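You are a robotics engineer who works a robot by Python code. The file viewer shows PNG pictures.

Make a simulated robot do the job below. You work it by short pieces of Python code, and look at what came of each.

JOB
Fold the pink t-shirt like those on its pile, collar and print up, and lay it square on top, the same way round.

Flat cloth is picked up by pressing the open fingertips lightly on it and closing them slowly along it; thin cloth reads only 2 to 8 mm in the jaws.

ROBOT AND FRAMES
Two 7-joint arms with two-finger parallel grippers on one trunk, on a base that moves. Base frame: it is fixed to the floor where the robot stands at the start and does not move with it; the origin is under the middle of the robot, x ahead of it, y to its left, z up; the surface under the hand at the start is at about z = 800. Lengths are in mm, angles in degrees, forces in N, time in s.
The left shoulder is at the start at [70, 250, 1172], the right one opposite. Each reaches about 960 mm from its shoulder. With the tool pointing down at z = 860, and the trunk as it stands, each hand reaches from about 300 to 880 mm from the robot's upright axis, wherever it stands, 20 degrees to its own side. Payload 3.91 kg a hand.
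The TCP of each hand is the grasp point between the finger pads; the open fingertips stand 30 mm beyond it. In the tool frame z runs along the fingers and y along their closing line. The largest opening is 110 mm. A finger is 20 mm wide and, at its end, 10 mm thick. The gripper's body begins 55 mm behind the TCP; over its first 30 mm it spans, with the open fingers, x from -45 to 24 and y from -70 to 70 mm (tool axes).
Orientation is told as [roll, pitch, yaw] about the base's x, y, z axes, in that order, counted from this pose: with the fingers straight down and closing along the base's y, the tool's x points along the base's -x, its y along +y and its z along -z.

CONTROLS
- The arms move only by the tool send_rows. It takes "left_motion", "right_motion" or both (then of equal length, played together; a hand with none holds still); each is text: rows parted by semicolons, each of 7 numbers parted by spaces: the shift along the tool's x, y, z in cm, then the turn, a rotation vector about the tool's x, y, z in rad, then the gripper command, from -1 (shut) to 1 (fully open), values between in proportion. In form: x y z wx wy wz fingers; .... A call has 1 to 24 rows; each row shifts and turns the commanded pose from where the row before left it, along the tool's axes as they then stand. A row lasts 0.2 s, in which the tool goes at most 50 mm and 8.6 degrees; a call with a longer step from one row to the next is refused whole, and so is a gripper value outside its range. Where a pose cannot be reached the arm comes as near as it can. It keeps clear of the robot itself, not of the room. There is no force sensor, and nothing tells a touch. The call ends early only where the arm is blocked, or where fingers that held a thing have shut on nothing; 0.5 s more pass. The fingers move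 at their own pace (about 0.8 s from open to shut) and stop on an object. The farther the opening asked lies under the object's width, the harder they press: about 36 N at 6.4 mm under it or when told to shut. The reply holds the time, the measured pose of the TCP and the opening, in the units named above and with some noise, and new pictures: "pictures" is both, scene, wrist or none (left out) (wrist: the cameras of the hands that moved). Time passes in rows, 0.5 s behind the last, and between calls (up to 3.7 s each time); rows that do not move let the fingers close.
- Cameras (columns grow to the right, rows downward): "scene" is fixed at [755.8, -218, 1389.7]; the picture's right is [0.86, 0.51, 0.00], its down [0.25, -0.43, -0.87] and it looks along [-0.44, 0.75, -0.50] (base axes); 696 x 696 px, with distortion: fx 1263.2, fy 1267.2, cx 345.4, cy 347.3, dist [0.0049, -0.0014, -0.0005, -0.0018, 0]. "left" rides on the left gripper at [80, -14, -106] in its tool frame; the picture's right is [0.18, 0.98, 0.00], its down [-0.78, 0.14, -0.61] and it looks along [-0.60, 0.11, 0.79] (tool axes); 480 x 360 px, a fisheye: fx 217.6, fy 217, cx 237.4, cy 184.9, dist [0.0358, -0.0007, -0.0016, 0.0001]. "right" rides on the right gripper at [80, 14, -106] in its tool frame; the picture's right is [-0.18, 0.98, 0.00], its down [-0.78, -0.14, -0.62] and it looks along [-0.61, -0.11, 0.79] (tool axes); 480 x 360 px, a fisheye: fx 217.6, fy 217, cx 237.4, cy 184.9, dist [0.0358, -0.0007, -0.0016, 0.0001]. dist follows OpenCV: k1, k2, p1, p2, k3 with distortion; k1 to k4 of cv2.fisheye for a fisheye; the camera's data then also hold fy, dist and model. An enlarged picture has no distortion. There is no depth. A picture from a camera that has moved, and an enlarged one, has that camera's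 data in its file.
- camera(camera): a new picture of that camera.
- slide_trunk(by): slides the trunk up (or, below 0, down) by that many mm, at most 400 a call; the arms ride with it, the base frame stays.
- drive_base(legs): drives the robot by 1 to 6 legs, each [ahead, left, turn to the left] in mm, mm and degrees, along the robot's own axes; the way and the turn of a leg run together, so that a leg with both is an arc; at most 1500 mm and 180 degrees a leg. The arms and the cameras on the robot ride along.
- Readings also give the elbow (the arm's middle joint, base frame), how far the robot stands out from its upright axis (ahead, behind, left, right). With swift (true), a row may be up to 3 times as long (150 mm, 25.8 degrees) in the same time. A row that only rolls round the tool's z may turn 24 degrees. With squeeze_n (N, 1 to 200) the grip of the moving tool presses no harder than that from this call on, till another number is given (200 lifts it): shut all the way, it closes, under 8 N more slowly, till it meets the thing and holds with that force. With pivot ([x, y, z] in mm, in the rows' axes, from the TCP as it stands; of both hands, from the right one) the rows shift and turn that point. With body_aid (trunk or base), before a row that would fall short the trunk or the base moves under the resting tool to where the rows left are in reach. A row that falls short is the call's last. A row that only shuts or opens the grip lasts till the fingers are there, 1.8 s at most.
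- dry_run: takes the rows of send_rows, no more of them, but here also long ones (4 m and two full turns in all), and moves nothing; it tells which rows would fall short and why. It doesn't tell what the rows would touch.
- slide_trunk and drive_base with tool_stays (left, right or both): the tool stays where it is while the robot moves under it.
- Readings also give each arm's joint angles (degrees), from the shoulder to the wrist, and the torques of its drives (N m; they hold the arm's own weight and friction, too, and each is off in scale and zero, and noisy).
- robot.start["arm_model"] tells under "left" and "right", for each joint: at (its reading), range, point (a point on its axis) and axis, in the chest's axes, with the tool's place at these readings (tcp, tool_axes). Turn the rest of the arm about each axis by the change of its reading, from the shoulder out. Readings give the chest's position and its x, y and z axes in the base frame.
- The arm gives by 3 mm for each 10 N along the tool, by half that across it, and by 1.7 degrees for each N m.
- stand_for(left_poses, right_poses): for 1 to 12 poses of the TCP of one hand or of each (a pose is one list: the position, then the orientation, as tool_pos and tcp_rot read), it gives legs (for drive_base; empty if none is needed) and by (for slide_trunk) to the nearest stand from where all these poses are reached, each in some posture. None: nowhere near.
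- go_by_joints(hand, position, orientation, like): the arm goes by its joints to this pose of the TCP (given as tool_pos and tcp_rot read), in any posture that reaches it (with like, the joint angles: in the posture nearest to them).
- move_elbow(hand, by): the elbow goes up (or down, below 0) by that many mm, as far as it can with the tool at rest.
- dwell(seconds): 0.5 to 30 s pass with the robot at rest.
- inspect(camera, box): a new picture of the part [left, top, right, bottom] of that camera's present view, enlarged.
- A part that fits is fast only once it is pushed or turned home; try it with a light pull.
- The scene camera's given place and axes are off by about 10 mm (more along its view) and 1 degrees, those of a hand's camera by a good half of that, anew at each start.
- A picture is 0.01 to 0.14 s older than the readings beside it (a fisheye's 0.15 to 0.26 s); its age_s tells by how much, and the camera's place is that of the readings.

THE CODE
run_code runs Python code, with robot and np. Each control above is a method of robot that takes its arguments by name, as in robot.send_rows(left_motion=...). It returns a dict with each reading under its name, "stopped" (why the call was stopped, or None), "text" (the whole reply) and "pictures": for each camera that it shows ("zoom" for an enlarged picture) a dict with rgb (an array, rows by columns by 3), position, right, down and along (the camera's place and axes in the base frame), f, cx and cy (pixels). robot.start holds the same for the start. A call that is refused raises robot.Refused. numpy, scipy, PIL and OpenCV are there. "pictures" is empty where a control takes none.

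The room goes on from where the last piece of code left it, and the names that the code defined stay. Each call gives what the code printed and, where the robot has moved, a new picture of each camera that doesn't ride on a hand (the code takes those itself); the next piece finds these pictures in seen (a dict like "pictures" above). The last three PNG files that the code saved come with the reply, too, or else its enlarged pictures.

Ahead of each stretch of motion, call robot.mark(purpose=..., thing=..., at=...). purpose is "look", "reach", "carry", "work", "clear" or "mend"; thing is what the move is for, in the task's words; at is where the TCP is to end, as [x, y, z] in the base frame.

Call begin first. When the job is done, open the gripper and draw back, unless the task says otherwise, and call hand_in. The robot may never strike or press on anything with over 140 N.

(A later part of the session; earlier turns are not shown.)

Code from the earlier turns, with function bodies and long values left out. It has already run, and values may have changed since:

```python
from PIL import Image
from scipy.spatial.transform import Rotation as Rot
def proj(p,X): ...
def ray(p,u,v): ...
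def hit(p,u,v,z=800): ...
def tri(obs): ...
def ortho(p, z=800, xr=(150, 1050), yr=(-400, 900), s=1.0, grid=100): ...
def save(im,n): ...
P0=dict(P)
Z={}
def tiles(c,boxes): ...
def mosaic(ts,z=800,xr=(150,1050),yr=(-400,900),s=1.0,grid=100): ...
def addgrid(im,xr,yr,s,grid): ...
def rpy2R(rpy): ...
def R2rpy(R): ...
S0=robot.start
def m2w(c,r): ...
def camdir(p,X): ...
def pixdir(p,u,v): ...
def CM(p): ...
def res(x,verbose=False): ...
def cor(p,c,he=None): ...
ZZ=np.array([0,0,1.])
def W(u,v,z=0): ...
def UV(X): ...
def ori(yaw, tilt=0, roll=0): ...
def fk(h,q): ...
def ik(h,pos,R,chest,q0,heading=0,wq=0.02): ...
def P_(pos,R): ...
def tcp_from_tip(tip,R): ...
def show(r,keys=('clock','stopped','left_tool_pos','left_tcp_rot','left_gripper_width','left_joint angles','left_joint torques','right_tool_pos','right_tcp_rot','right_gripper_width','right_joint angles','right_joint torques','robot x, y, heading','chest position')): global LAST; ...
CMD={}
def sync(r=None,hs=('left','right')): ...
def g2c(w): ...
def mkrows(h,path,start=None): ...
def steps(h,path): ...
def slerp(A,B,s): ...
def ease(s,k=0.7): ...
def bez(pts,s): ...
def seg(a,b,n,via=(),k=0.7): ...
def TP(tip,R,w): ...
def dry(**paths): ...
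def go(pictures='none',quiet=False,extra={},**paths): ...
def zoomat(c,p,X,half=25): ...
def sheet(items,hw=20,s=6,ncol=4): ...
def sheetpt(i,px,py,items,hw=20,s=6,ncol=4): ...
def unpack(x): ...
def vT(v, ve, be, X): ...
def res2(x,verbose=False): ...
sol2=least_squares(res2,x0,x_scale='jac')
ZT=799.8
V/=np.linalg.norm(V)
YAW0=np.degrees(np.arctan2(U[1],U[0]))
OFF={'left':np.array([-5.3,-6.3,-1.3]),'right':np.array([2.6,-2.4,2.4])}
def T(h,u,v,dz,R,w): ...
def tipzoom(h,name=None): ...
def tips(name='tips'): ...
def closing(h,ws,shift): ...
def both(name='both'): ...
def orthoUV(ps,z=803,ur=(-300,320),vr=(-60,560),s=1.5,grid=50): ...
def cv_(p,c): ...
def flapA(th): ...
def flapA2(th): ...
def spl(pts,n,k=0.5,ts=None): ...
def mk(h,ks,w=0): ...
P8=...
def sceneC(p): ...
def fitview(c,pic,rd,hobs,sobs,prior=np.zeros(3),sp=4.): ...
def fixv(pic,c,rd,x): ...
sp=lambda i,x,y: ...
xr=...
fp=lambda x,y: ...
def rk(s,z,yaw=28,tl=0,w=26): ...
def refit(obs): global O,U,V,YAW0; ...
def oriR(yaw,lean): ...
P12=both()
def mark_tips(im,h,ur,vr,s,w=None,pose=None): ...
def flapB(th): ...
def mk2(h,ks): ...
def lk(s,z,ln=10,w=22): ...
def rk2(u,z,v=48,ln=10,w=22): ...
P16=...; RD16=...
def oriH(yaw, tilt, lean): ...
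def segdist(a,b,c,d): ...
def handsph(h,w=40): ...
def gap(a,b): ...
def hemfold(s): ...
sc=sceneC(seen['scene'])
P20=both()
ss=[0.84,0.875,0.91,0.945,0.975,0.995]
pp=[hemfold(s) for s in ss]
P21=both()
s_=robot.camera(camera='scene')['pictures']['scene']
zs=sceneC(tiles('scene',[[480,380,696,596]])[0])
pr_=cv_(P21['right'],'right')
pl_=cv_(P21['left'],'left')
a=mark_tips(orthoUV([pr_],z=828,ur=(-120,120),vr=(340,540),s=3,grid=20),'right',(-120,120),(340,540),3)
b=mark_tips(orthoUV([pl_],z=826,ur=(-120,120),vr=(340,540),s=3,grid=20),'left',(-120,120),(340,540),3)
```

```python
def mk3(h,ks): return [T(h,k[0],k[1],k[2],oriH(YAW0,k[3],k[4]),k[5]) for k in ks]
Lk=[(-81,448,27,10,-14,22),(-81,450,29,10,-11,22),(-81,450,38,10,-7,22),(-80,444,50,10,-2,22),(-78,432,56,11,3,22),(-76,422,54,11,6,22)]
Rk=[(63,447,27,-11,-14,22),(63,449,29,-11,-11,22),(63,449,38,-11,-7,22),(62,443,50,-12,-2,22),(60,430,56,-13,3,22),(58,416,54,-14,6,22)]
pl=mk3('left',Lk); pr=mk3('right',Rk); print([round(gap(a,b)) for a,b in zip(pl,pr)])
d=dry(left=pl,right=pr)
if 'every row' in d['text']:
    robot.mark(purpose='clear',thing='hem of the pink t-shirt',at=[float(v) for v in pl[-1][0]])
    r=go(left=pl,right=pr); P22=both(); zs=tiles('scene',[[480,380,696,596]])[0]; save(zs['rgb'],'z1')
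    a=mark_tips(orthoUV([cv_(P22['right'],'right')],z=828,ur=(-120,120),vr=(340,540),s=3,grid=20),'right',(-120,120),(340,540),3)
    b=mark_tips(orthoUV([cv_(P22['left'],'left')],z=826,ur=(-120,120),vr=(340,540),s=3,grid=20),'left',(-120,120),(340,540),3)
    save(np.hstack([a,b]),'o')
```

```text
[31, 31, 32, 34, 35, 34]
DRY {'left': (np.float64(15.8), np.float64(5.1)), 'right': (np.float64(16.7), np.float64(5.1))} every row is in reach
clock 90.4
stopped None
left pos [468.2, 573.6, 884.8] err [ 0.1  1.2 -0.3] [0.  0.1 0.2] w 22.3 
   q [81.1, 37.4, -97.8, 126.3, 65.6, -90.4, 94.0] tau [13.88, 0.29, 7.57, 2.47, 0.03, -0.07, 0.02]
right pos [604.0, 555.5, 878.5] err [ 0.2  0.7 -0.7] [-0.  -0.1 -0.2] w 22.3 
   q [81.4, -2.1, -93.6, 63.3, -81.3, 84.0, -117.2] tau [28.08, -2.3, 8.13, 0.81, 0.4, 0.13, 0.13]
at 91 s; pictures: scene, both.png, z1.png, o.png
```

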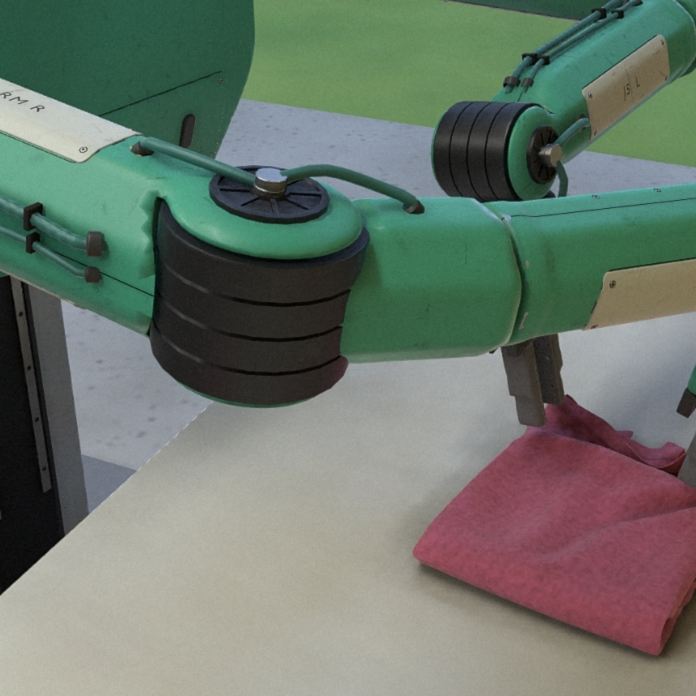

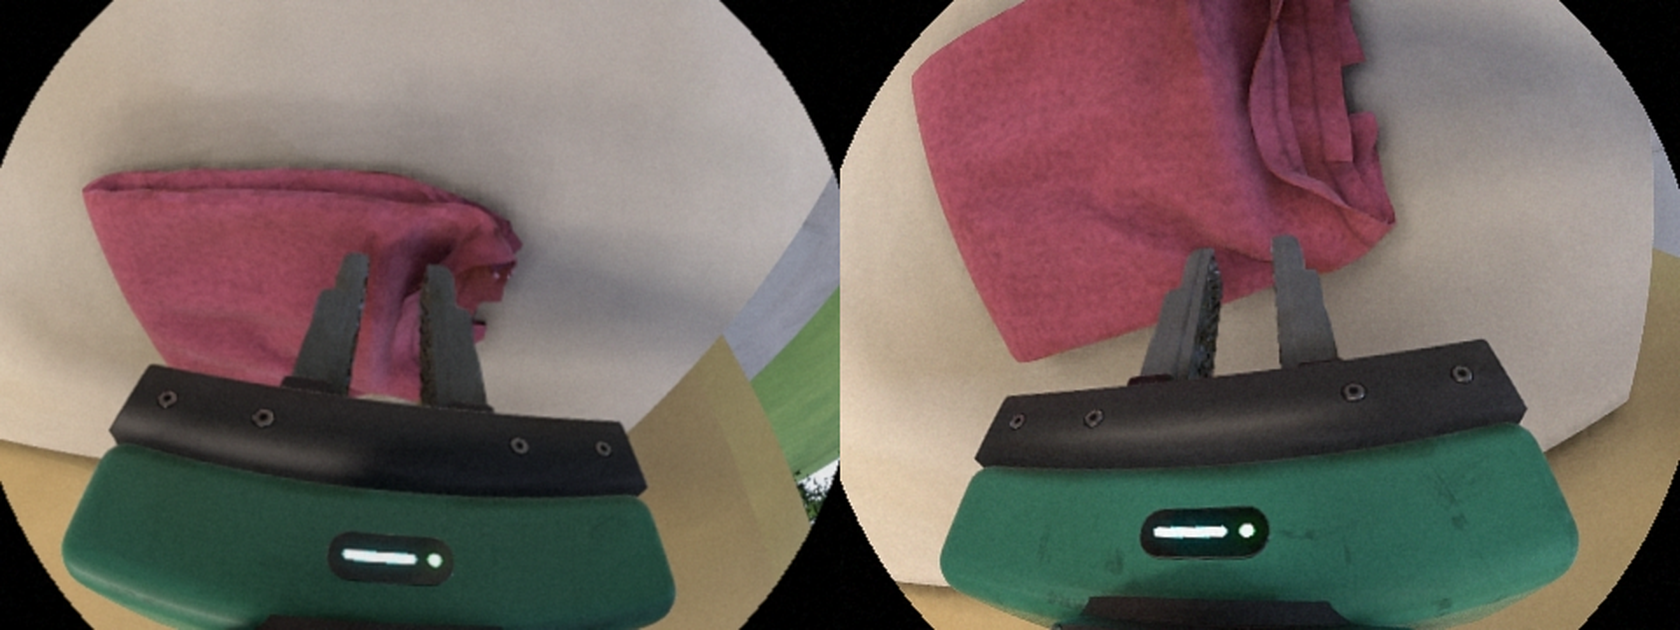

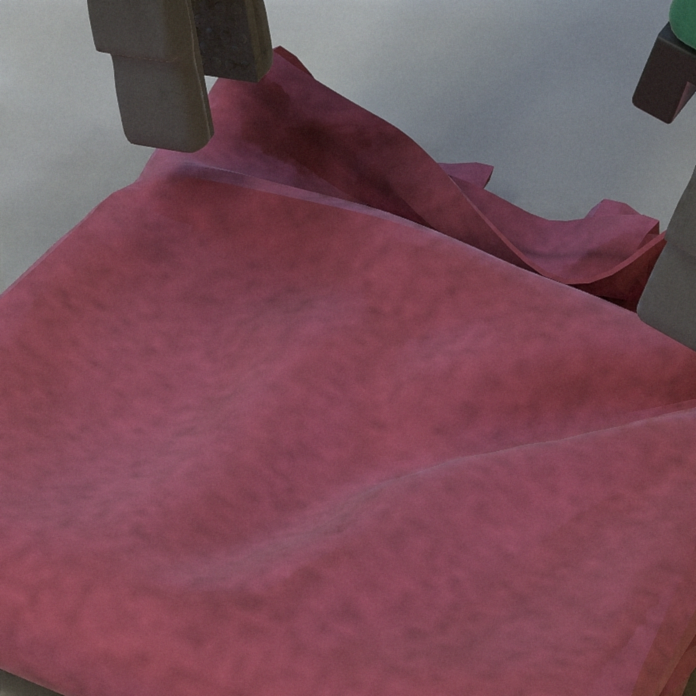

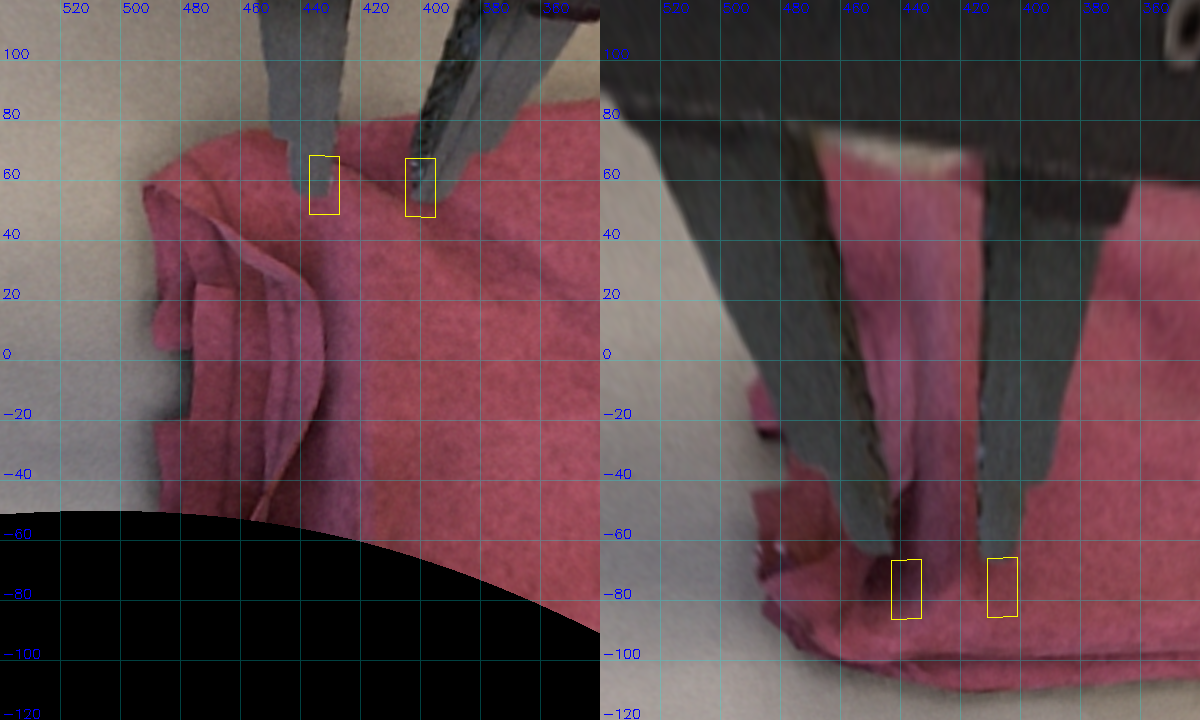

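```python
cam_,ve_,be_,_,_=unpack(sol2.x)
pz=fixv(Z['pr'],'right',S0,ve_['right']); pzl=fixv(Z['pl'],'left',S0,ve_['left'])
ims=[mosaic(ts,z=850,xr=(200,480),yr=(-190,130),s=2.4,grid=20) for ts in ([pz,fixv(P0['right'],'right',S0,ve_['right'])],[pzl],[fixv(Z['pile16'],'right',RD16,np.r_[xr[:3],0,0,0])])]
save(np.hstack(ims[:2]),'o'); save(ims[2],'o2')
Image.fromarray(np.hstack([P0['right']['rgb'][::-1,::-1],P16['right']['rgb'][::-1,::-1],P12['right']['rgb'][::-1,::-1]])).resize((1800,450),Image.LANCZOS).save('z1.png')
a=cor(P0['right'],'right'); b=cor(P8['right'],'right')
print(tri([(a,163/2,483/2),(b,(909-840)/1.75,432/1.75)]))
for uv in ((0,255),(0,495),(163,483),(40,316),(66,293),(75,135),(0,170)): print(uv,hit(a,uv[0]/2,uv[1]/2,0).round(0),hit(a,uv[0]/2,uv[1]/2,700).round(0))
```

```text
(array([ 982.38, -719.76,  780.1 ]), [np.float64(1.2774310056099525), np.float64(1.2747188072388156)])
(0, 255) [  378. -2081.     0.] [ 402. -870.  700.]
(0, 495) [ 2153. -4997.     0.] [ 1179. -2145.   700.]
(163, 483) [ 1925. -2056.     0.] [1079. -859.  700.]
(40, 316) [  732. -2032.     0.] [ 557. -848.  700.]
(66, 293) [  685. -1733.     0.] [ 537. -717.  700.]
(75, 135) [  155. -1257.     0.] [ 305. -509.  700.]
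(0, 170) [   70. -1777.     0.] [ 267. -737.  700.]
at 91 s; pictures: o.png, o2.png, z1.png
```

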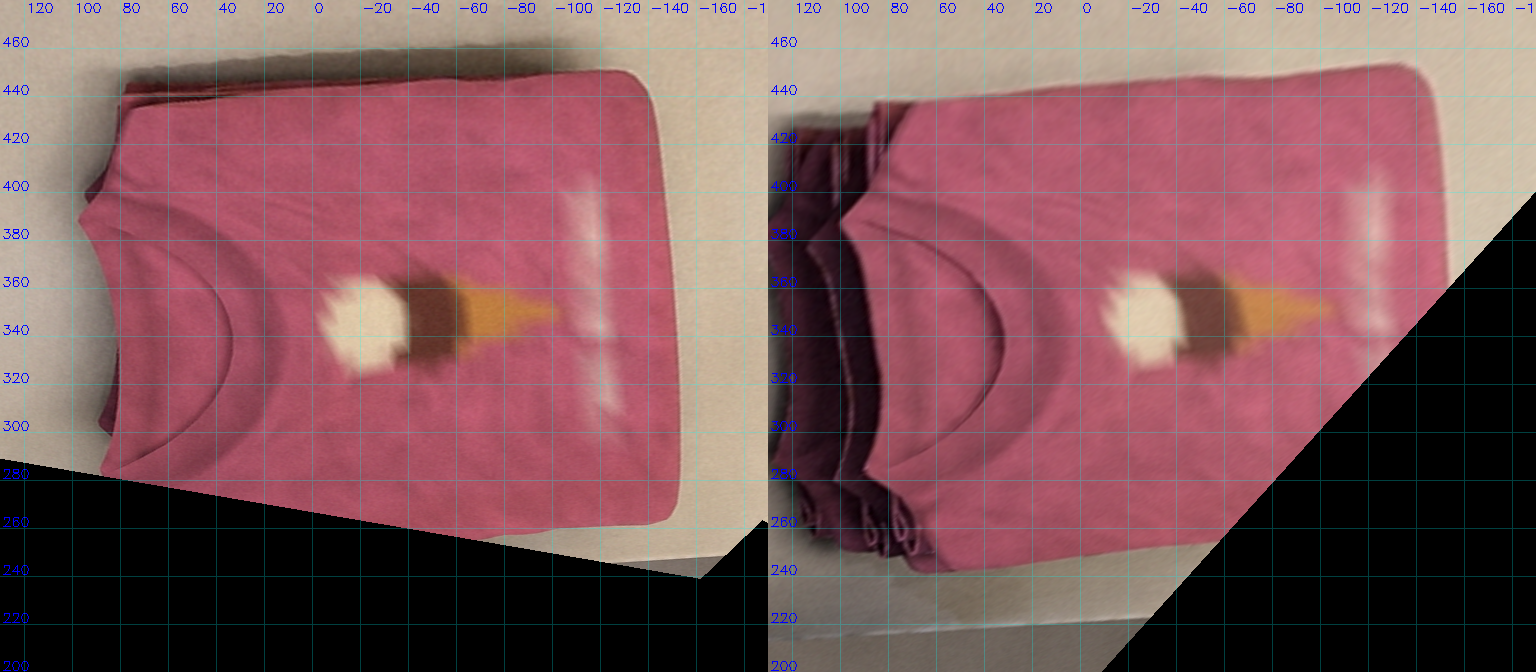

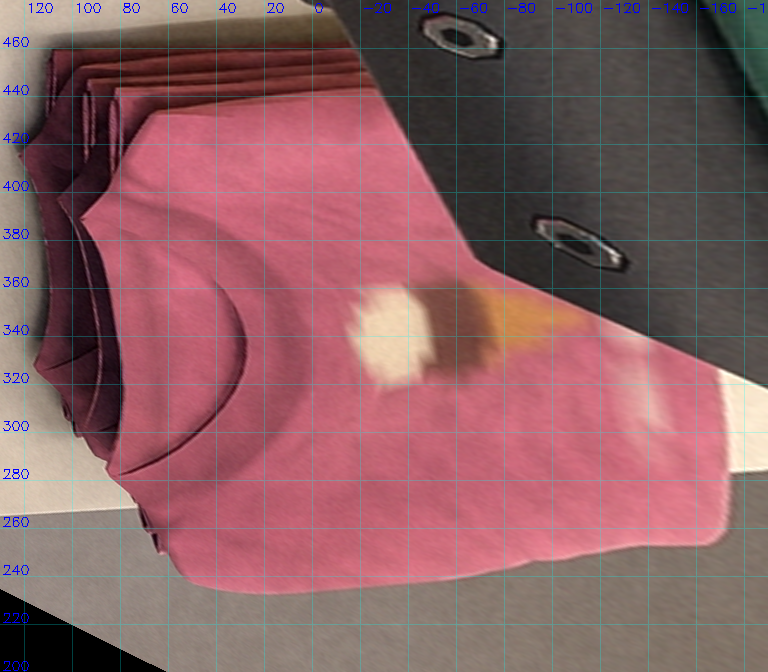

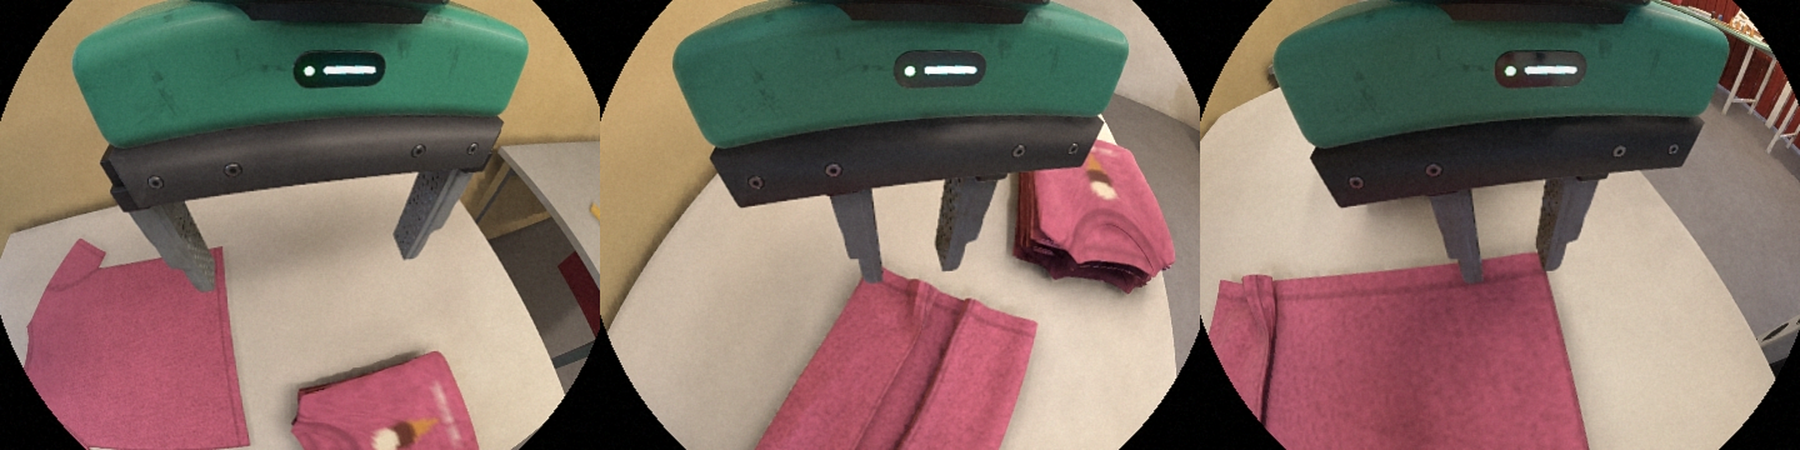

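```python
PYAW=4.3; PU=np.array([np.cos(np.radians(PYAW)),np.sin(np.radians(PYAW)),0]); PV=np.array([-PU[1],PU[0],0]); PO=np.array([356.5,-150.,0])  # pile: middle of the folded end
def pair(M,yaw,lean,w=0,hs=71.5,tl=(10,-11),off=None):
    off=off or OFF; d=np.array([np.cos(np.radians(yaw)),np.sin(np.radians(yaw)),0])
    return TP(M-d*hs-off['left'],oriH(yaw,tl[0],lean),w),TP(M+d*hs-off['right'],oriH(yaw,tl[1],lean),w)
def check(seq,chest,hd,q0=None,verbose=True):
    q={h:np.array(LAST[h+'_joint angles']) for h in ('left','right')} if q0 is None else dict(q0); Rb=Rot.from_euler('z',hd,degrees=True).as_matrix(); chest=np.array(chest,float)
    for a,b in seq:
        o={};pts={}
        for h,p in (('left',a),('right',b)):
            q[h],e_,mg=ik(h,p[0],p[1],chest,q[h],heading=hd); o[h]=(q[h].round(0).astype(int).tolist(),round(e_),round(mg)); pts[h]=fk(h,q[h])[2]@Rb.T+chest
        dd=[segdist(pts['left'][3],pts['left'][5],pts['right'][3],pts['right'][5])-105]
        for h,k,p in (('left','right',b),('right','left',a)):
            S=handsph(k,p[2]); c=p[0]+S[:,:3]@p[1].T; L=pts[h][3]+(pts[h][5]-pts[h][3])*np.linspace(0,1,15)[:,None]
            dd.append((np.linalg.norm(c[:,None]-L[None],axis=-1)-S[:,3][:,None]-50).min())
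        if verbose: print(o['left'],o['right'],'gap',round(gap(a,b)),np.round(dd))
    return q
M0=W(-5.5,278,ZT+10); Mt=np.array([490,430,1135.])
seq=[pair(M0,YAW0,10,36),pair(M0,YAW0,30),pair(M0*0.5+Mt*0.5,YAW0,15)]+[pair(Mt,y,0) for y in np.linspace(YAW0,PYAW-180,7)]
q=check(seq,[6,497,1171],-7.1)
for chest,hd in (([-120,-60,1171],0),([-130,0,1171],-7.1),([-120,60,1171],-7.1),([-140,-60,1171],-7.1)):
    print(chest,hd)
    seq2=[pair(PO+PV*v+ZZ*z,PYAW-180,ln) for v,z,ln in ((275,1135,0),(250,1100,0),(130,1010,-15),(12,876,-30))]
    check(seq2,chest,hd,q)
print(seq2[-1][0][1][:,2])
```

```text
([80, 12, -103, 108, 68, -90, 102], 0, 25) ([78, 17, -95, 77, -85, 77, -123], 0, 38) gap 32 [72. 53. 69.]
([88, -2, -114, 96, 83, -97, 105], 0, 18) ([70, 26, -86, 81, -79, 66, -131], 0, 41) gap 28 [53. 46. 50.]
([106, 9, -103, 112, 95, -91, 105], 0, 24) ([89, 23, -88, 88, -74, 83, -116], 0, 32) gap 32 [78. 51. 75.]
([119, 19, -90, 116, 110, -89, 99], 0, 26) ([113, 14, -96, 82, -58, 98, -115], 0, 17) gap 32 [82. 54. 79.]
([117, 27, -88, 119, 109, -86, 67], 0, 25) ([117, 22, -102, 89, -53, 89, -90], 0, 26) gap 33 [109.  57. 106.]
([114, 33, -87, 117, 110, -86, 31], 0, 27) ([122, 29, -106, 99, -53, 82, -61], 0, 33) gap 36 [113.  60. 110.]
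([111, 34, -87, 111, 113, -88, -5], 0, 27) ([126, 34, -108, 109, -55, 75, -29], 0, 35) gap 40 [118.  64. 115.]
([110, 31, -88, 101, 116, -91, -39], 0, 24) ([131, 34, -108, 118, -59, 71, 7], 0, 26) gap 44 [123.  69. 120.]
([110, 25, -91, 91, 119, -94, -72], 0, 21) ([135, 30, -108, 122, -61, 69, 44], 0, 22) gap 48 [127.  72. 124.]
([112, 17, -95, 82, 121, -96, -102], 0, 19) ([138, 22, -108, 121, -61, 70, 78], 0, 23) gap 50 [119.  71. 126.]
[-120, -60, 1171] 0
([120, 40, -104, 98, 122, -98, -119], 0, 17) ([135, -8, -99, 98, -57, 73, 94], 0, 15) gap 50 [ 91.  60. 126.]
([118, 37, -106, 99, 121, -93, -117], 0, 22) ([131, -5, -100, 104, -63, 71, 98], 0, 18) gap 50 [ 97.  64. 126.]
([112, 13, -112, 89, 117, -92, -109], 0, 23) ([118, 19, -108, 129, -88, 55, 104], 0, 15) gap 48 [113.  68. 122.]
([95, -13, -117, 61, 109, -100, -109], 0, 10) ([93, 50, -116, 136, -116, 41, 87], 0, 8) gap 42 [107.  60. 115.]
[-130, 0, 1171] -7.1
([120, 42, -103, 100, 122, -97, -111], 0, 18) ([135, -5, -99, 102, -58, 71, 88], 0, 18) gap 50 [106.  66. 126.]
([118, 39, -106, 101, 121, -92, -110], 0, 23) ([131, -3, -100, 107, -64, 70, 92], 0, 20) gap 50 [110.  69. 126.]
([111, 14, -112, 88, 118, -92, -104], 0, 23) ([117, 22, -108, 128, -86, 54, 92], 0, 16) gap 48 [119.  70. 123.]
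([94, -13, -117, 55, 111, -101, -108], 0, 10) ([94, 50, -116, 130, -102, 39, 66], 0, 14) gap 42 [108.  60. 115.]
[-120, 60, 1171] -7.1
([118, 35, -101, 99, 124, -95, -106], 0, 20) ([136, 3, -100, 111, -59, 70, 88], 0, 26) gap 50 [115.  70. 126.]
([116, 32, -103, 99, 122, -90, -105], 0, 25) ([132, 6, -102, 116, -64, 68, 91], 0, 28) gap 50 [118.  72. 126.]
([110, 7, -110, 82, 120, -93, -102], 0, 22) ([118, 33, -110, 134, -86, 56, 87], 0, 10) gap 48 [121.  70. 123.]
([89, -22, -113, 40, 106, -106, -111], 0, 1) ([94, 61, -116, 131, -94, 41, 52], 0, 13) gap 42 [104.  56. 115.]
[-140, -60, 1171] -7.1
([122, 48, -106, 100, 121, -99, -118], 0, 16) ([132, -13, -97, 91, -59, 74, 87], 0, 10) gap 50 [ 93.  60. 126.]
([120, 46, -109, 102, 120, -94, -116], 0, 21) ([128, -10, -98, 97, -65, 73, 91], 0, 13) gap 50 [ 98.  64. 126.]
([112, 22, -113, 92, 116, -92, -107], 0, 23) ([115, 13, -105, 122, -86, 56, 95], 0, 22) gap 48 [115.  68. 123.]
([96, -5, -119, 65, 111, -98, -107], 0, 17) ([93, 40, -114, 128, -107, 40, 78], 0, 16) gap 42 [110.  62. 115.]
[-0.19  0.49 -0.85]
at 91 s; pictures: none, as the robot has not moved
```

```python
aL,aR=pair(W(-5.5,263,ZT+40),YAW0,10,36)
pl=seg(CMD['left'],aL,8,via=[aL[0]+ZZ*30+V*30]); pr=seg(CMD['right'],aR,8,via=[aR[0]+ZZ*30+V*30]); print([round(gap(a,b)) for a,b in zip(pl,pr)])
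d=dry(left=pl,right=pr)
if 'every row' in d['text']:
    robot.mark(purpose='reach',thing='folded end of the pink t-shirt',at=[float(v) for v in aL[0]])
    r=go(left=pl,right=pr); P23=both(); RD23=r
    ims=[]
    for h in P23:
        ur,vr=(-130,120),(200,440); ims.append(mark_tips(orthoUV([cv_(P23[h],h)],z=812,ur=ur,vr=vr,s=3,grid=20),h,ur,vr,3))
    save(np.hstack(ims),'o'); tips()
```

```text
[35, 35, 35, 35, 34, 33, 33, 32]
DRY {'left': (np.float64(31.9), np.float64(0.7)), 'right': (np.float64(30.6), np.float64(0.9))} every row is in reach
clock 93.9
stopped None
left pos [454.5, 412.7, 871.5] err [0.  0.8 0.6] [-0.  -0.2 -0.1] w 36.4 
   q [80.1, 10.5, -97.6, 108.1, 69.5, -96.0, 102.1] tau [15.89, -1.14, 8.77, 1.86, 0.1, -0.18, 0.03]
right pos [597.5, 400.9, 864.1] err [ 0.1  1.2 -1.2] [-0.2 -0.2  0.1] w 36.4 
   q [80.7, 20.0, -93.9, 81.4, -83.4, 78.8, -121.8] tau [27.28, -0.31, 8.47, 1.42, 0.28, -0.02, 0.26]
at 94 s; pictures: scene, both.png, o.png, tips.png
```

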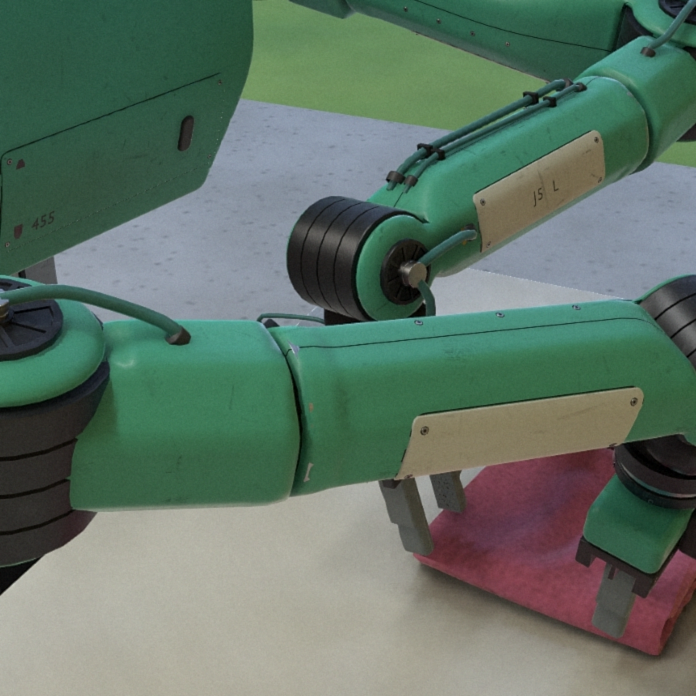

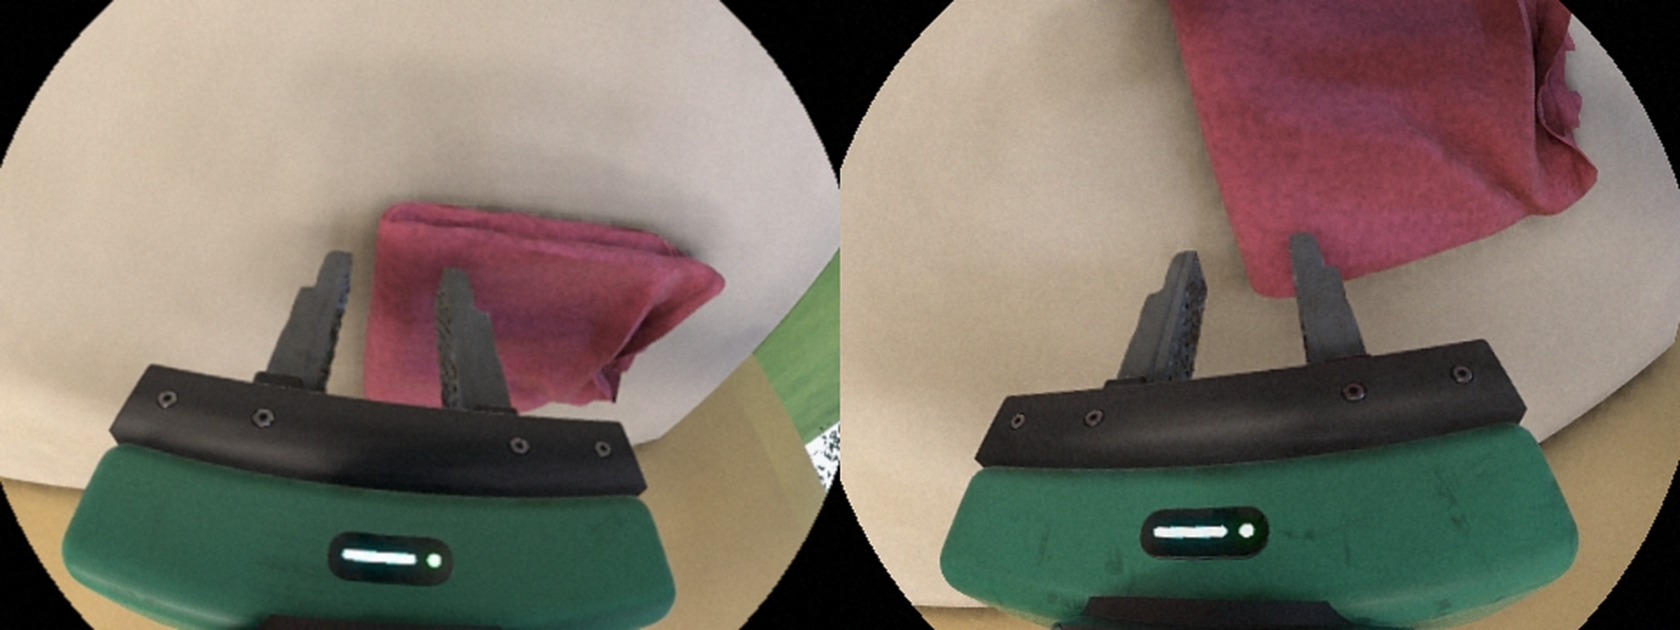

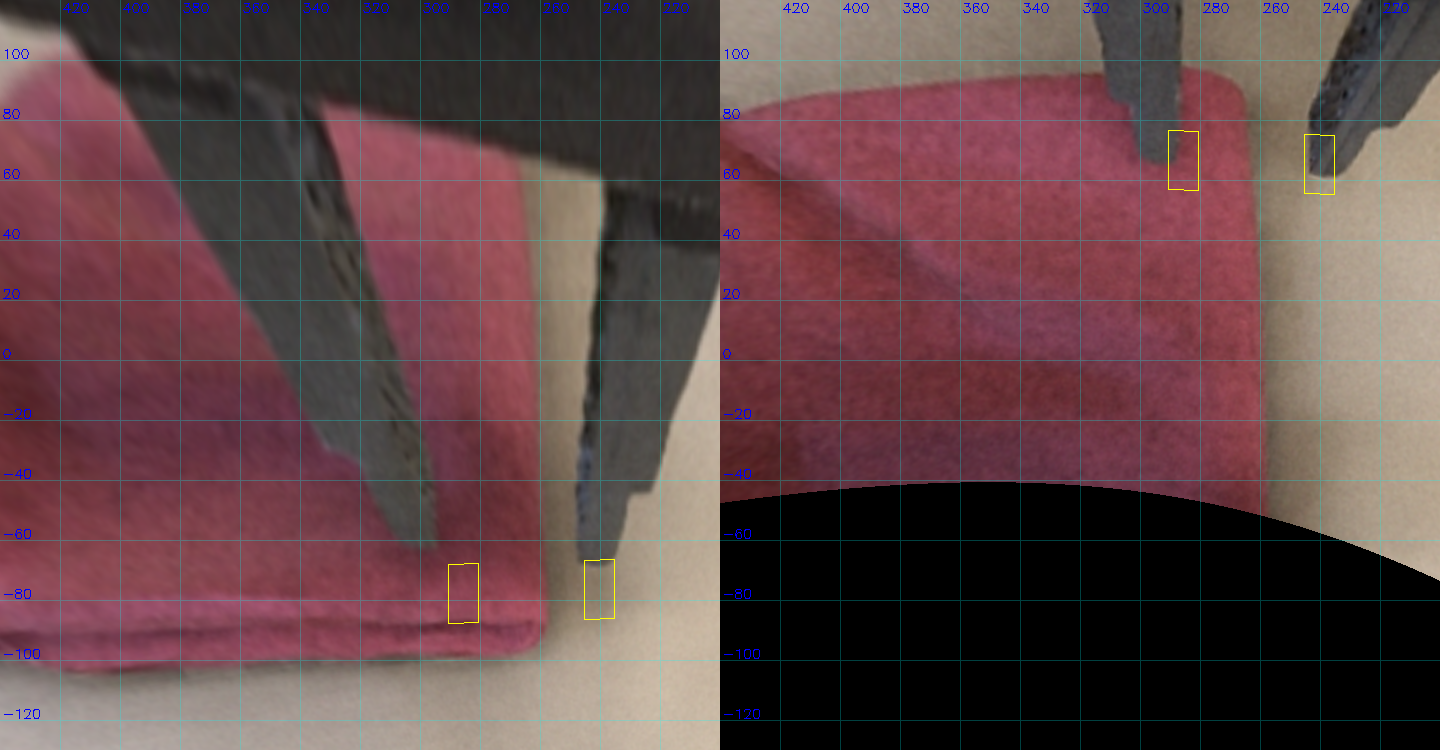

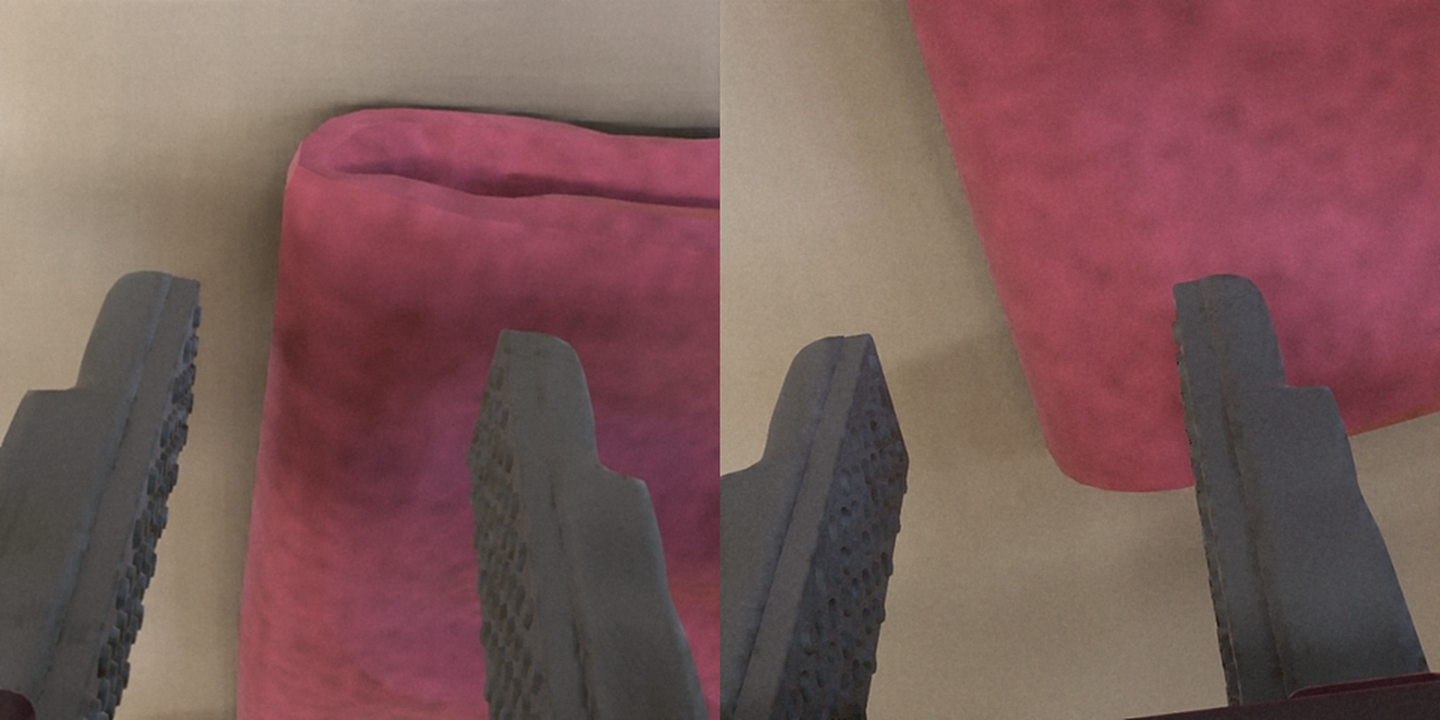

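```python
YP=YAW0+2.6
def inner(h,u,v,z,tl,ln,w,wg=None):
    R=oriH(YP,tl,ln); wg=w if wg is None else wg
    return (W(u,v,ZT+z)-OFF[h]-R@np.array([0,wg/2,30.]),R,w)
iL=(-76,281.); iR=(69,287.)
bL=inner('left',*iL,7,10,10,36); bR=inner('right',*iR,8,-11,10,36)
r=go(left=seg(CMD['left'],bL,6,via=[bL[0]+ZZ*25]),right=seg(CMD['right'],bR,6,via=[bR[0]+ZZ*25])); tips(); save(tiles('scene',[[380,490,696,696]])[0]['rgb'],'z1')
```

```text
clock 95.4
stopped None
left pos [456.6, 412.9, 837.0] err [-0.5  1.1  2.2] [-0.  -0.1  0. ] w 36.4 
   q [76.9, 10.2, -99.5, 105.5, 66.5, -94.3, 103.6] tau [13.58, -1.19, 6.7, 1.97, 0.23, 0.06, -0.01]
right pos [602.1, 406.8, 832.6] err [0.7 0.9 2.4] [ 0.  -0.  -0.1] w 36.4 
   q [78.1, 17.9, -94.8, 77.5, -84.5, 77.5, -126.0] tau [22.24, 0.41, 5.42, 1.54, 0.04, 0.21, 0.14]
at 95 s; pictures: scene, tips.png, z1.png
```

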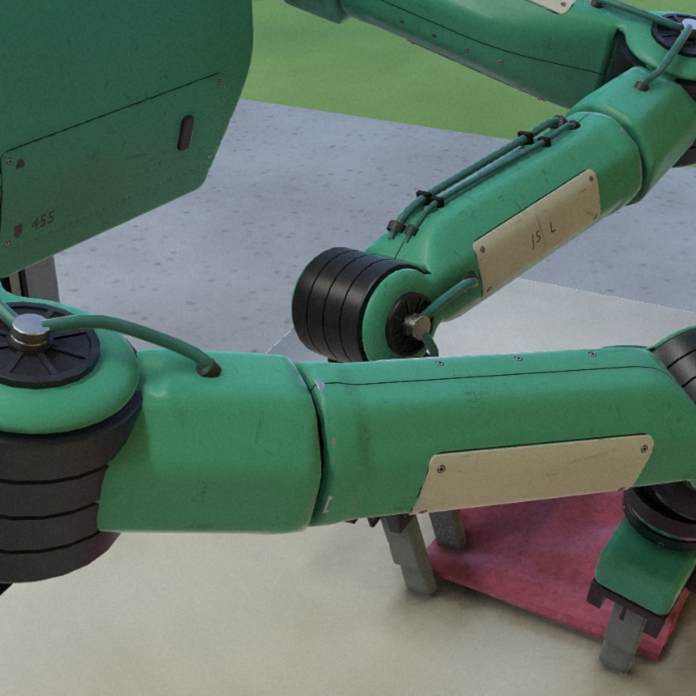

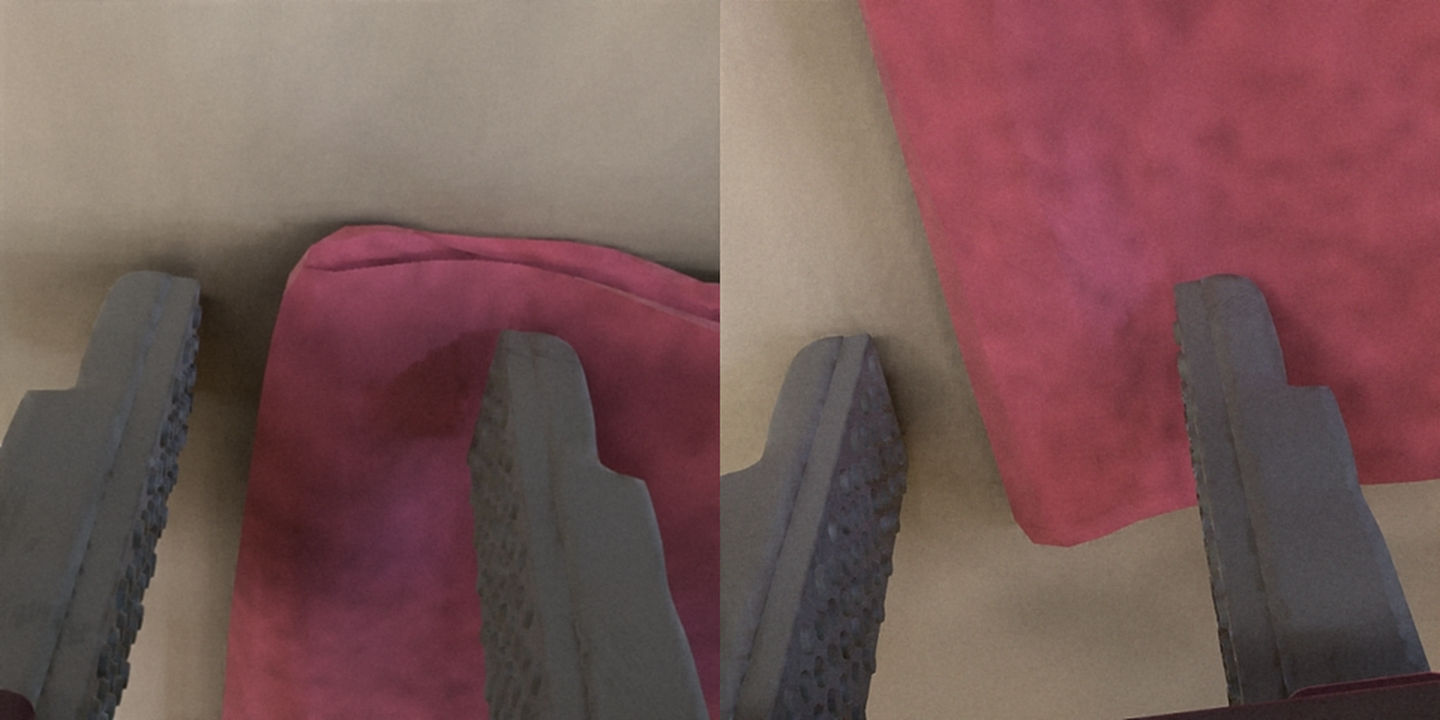

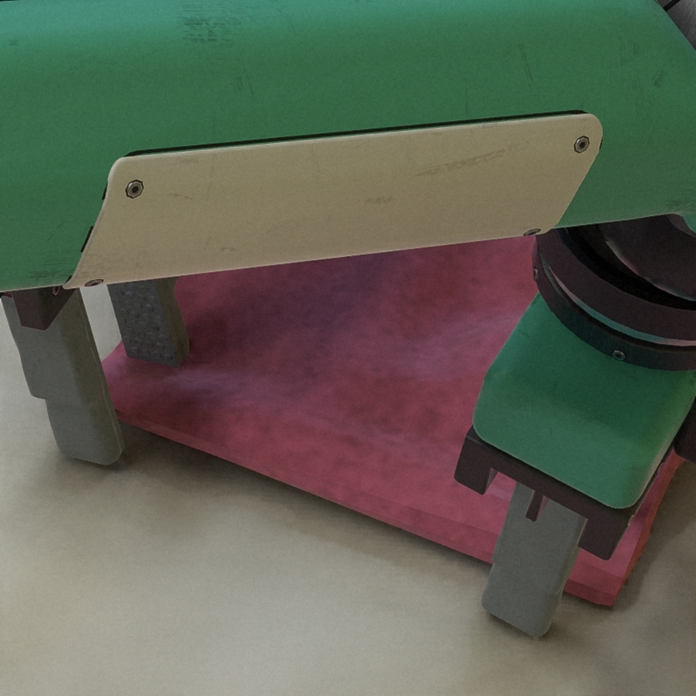

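```python
sch=[(32,9.5),(28,10.5),(24,12),(20,13.5),(16,16),(12,19),(7,23),(0,26),(0,26.5)]
pl=[inner('left',*iL,6,10,ln,w,max(w,4)) for w,ln in sch]; pr=[inner('right',*iR,7.5,-11,ln,w,max(w,4)) for w,ln in sch]
print([round(gap(a,b)) for a,b in zip(pl,pr)])
d=dry(left=pl,right=pr)
if 'every row' in d['text']:
    robot.mark(purpose='work',thing='pinch the folded end of the pink t-shirt',at=[float(v) for v in pl[-1][0]])
    r=go(left=pl,right=pr); tips(); P24=both()
```

```text
[34, 34, 34, 34, 33, 33, 32, 32, 31]
DRY {'left': (np.float64(2.3), np.float64(4.0)), 'right': (np.float64(2.2), np.float64(4.0))} every row is in reach
clock 97.6
stopped None
left pos [457.1, 418.1, 836.3] err [-0.3 -1.4  2.9] [-0.3 -0.4 -0.1] w 7.9 
   q [82.2, 2.1, -107.1, 97.6, 76.0, -101.8, 105.8] tau [13.66, 0.35, 5.28, 1.08, 0.51, -0.45, -0.01]
right pos [602.3, 413.0, 831.3] err [ 0.7 -0.7  2. ] [ 0.1 -0.2  0.2] w 8.3 
   q [72.2, 23.0, -88.1, 79.4, -79.4, 68.3, -132.3] tau [24.04, -0.94, 5.86, 1.01, -0.03, -0.19, 0.13]
at 99 s; pictures: scene, tips.png, both.png
```

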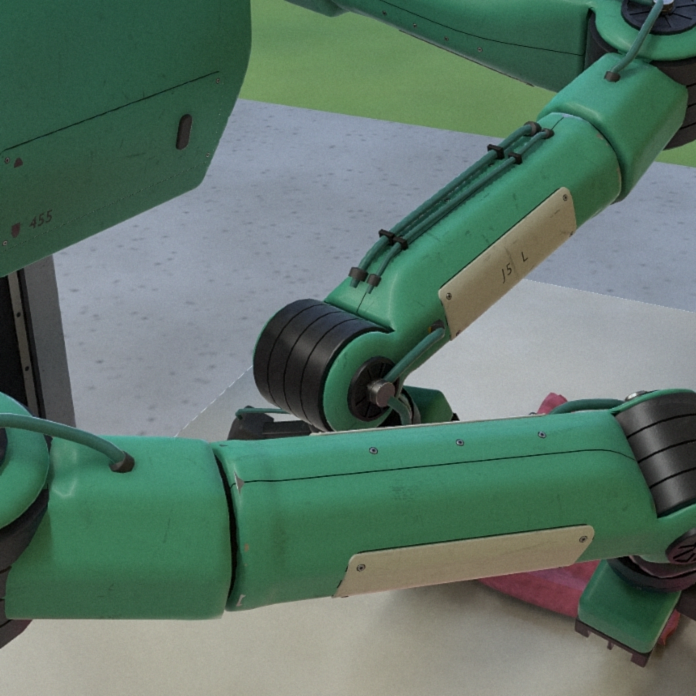

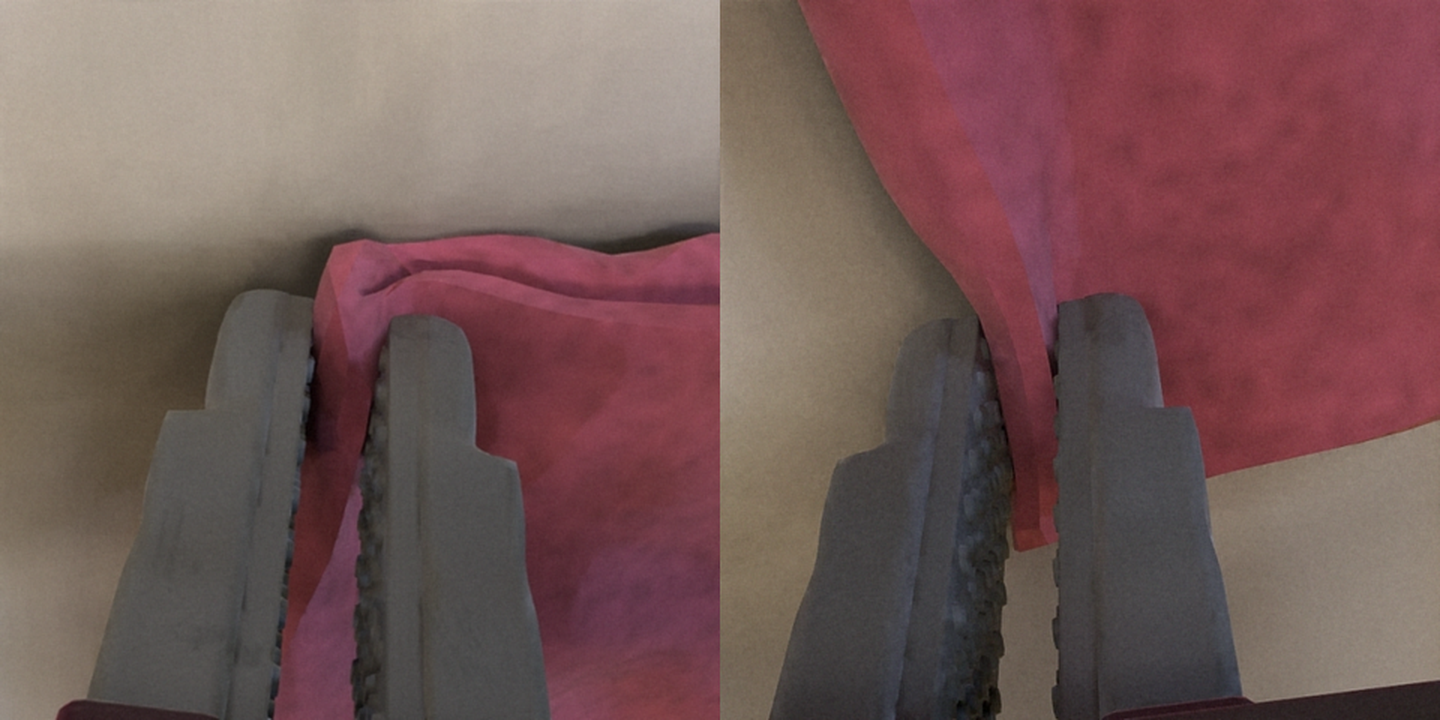

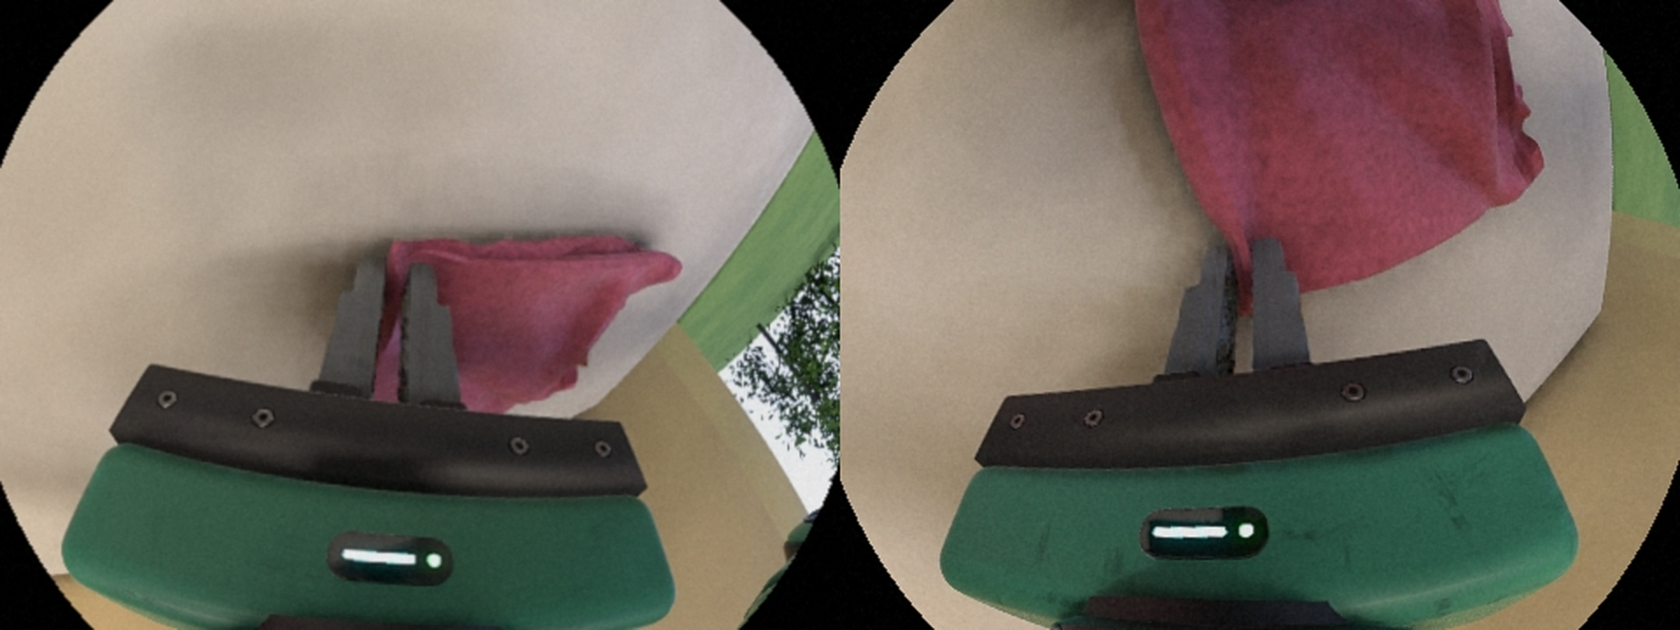

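```python
tipL=CMD['left'][0]+OFF['left']+CMD['left'][1][:,2]*30; tipR=CMD['right'][0]+OFF['right']+CMD['right'][1][:,2]*30
M0=(tipL+tipR)/2+ZZ*1.5; dd=tipR-tipL; HS=np.linalg.norm(dd[:2])/2; YL=np.degrees(np.arctan2(dd[1],dd[0])); print(M0,HS,YL,YP,dd)
Mt=np.array([485,600,1130.])
def liftp(s):
    M=bez([M0,M0+np.array([0,45,90.]),M0+np.array([-5,170,215.]),Mt],s); return pair(M,YL,26.5*(1-min(1,s*1.25)),0,HS)
pp=[liftp(ease(i/16,0.8)) for i in range(1,17)]
turn=[pair(Mt,y,0,0,HS) for y in np.linspace(YL,PYAW-180,7)[1:]]
d=dry(left=[a for a,b in pp+turn],right=[b for a,b in pp+turn]); print(steps('left',[a for a,b in pp]))
q=check(pp[3::4]+turn,LAST['chest position'],-7.1)
```

```text
[533.38 429.29 807.17] 72.39942374411562 -2.338985259386866 -2.107975605488123 [144.68  -5.91   1.5 ]
DRY {'left': (np.float64(38.7), np.float64(28.9)), 'right': (np.float64(39.0), np.float64(28.9))} every row is in reach
(np.float64(37.7), np.float64(3.0))
([92, 8, -110, 107, 82, -94, 106], 0, 21) ([78, 18, -89, 79, -80, 74, -125], 0, 41) gap 32 [64. 50. 61.]
([104, 27, -104, 125, 89, -88, 102], 0, 19) ([91, 5, -91, 74, -75, 85, -116], 0, 28) gap 34 [82. 55. 79.]
([116, 45, -96, 133, 103, -87, 92], 0, 11) ([105, -8, -95, 63, -63, 96, -114], 0, 15) gap 34 [86. 58. 83.]
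([125, 46, -94, 132, 112, -90, 90], 0, 12) ([113, -9, -97, 63, -55, 96, -114], 0, 14) gap 34 [87. 58. 84.]
([123, 55, -93, 133, 113, -89, 54], 0, 11) ([117, 0, -101, 75, -50, 86, -85], 0, 23) gap 34 [111.  58. 108.]
([121, 60, -93, 128, 114, -89, 16], 0, 16) ([122, 7, -104, 87, -49, 76, -54], 0, 30) gap 37 [115.  61. 112.]
([118, 60, -94, 120, 116, -91, -20], 0, 24) ([128, 10, -107, 99, -50, 67, -21], 0, 33) gap 41 [120.  66. 117.]
([117, 54, -96, 111, 118, -93, -53], 0, 22) ([135, 9, -109, 106, -51, 61, 15], 0, 32) gap 46 [125.  70. 122.]
([117, 47, -99, 103, 120, -95, -83], 0, 20) ([140, 3, -109, 108, -51, 59, 50], 0, 26) gap 50 [129.  74. 126.]
([118, 39, -102, 97, 122, -97, -111], 0, 18) ([142, -4, -107, 104, -51, 64, 82], 0, 19) gap 52 [108.  68. 127.]
at 101 s; pictures: scene
```

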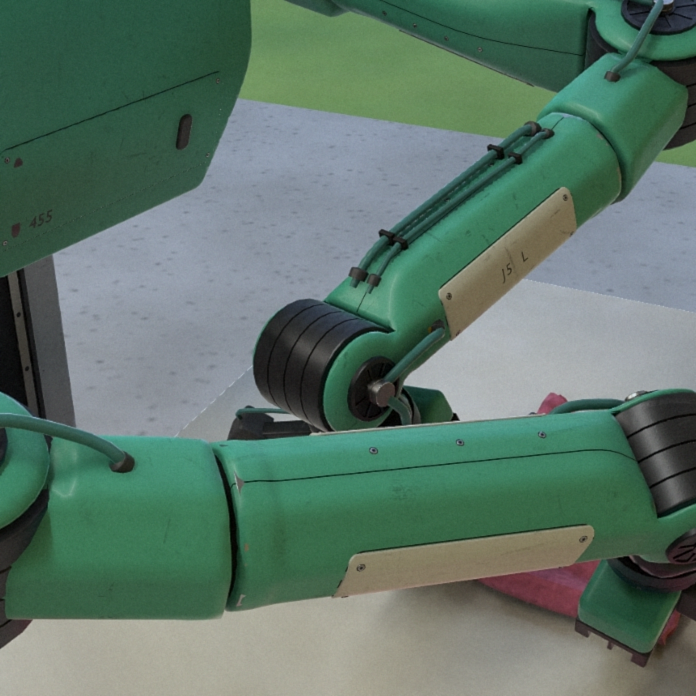

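```python
robot.mark(purpose='carry',thing='folded pink t-shirt',at=[float(v) for v in pp[-1][0][0]])
r=go(left=[a for a,b in pp],right=[b for a,b in pp]); P25=both(); tips(); print(r['chest position'])
```

```text
clock 105.3
stopped None
left pos [408.6, 604.9, 1162.2] err [-0.4  1.2  0.7] [-0.1  0.  -0.1] w 6.8 
   q [113.1, 44.7, -79.6, 132.3, 110.0, -98.7, 94.5] tau [11.68, -2.04, 6.49, -7.19, 0.04, -0.04, 0.01]
right pos [555.1, 597.9, 1154.9] err [ 0.8  0.2 -1. ] [ 0.1 -0.  -0.2] w 7.6 
   q [105.1, -7.7, -83.6, 64.6, -67.8, 103.5, -108.2] tau [25.77, 2.46, 8.81, -2.38, 0.2, 0.15, 0.12]
[6.6, 499.6, 1170.3]
at 106 s; pictures: scene, both.png, tips.png
```

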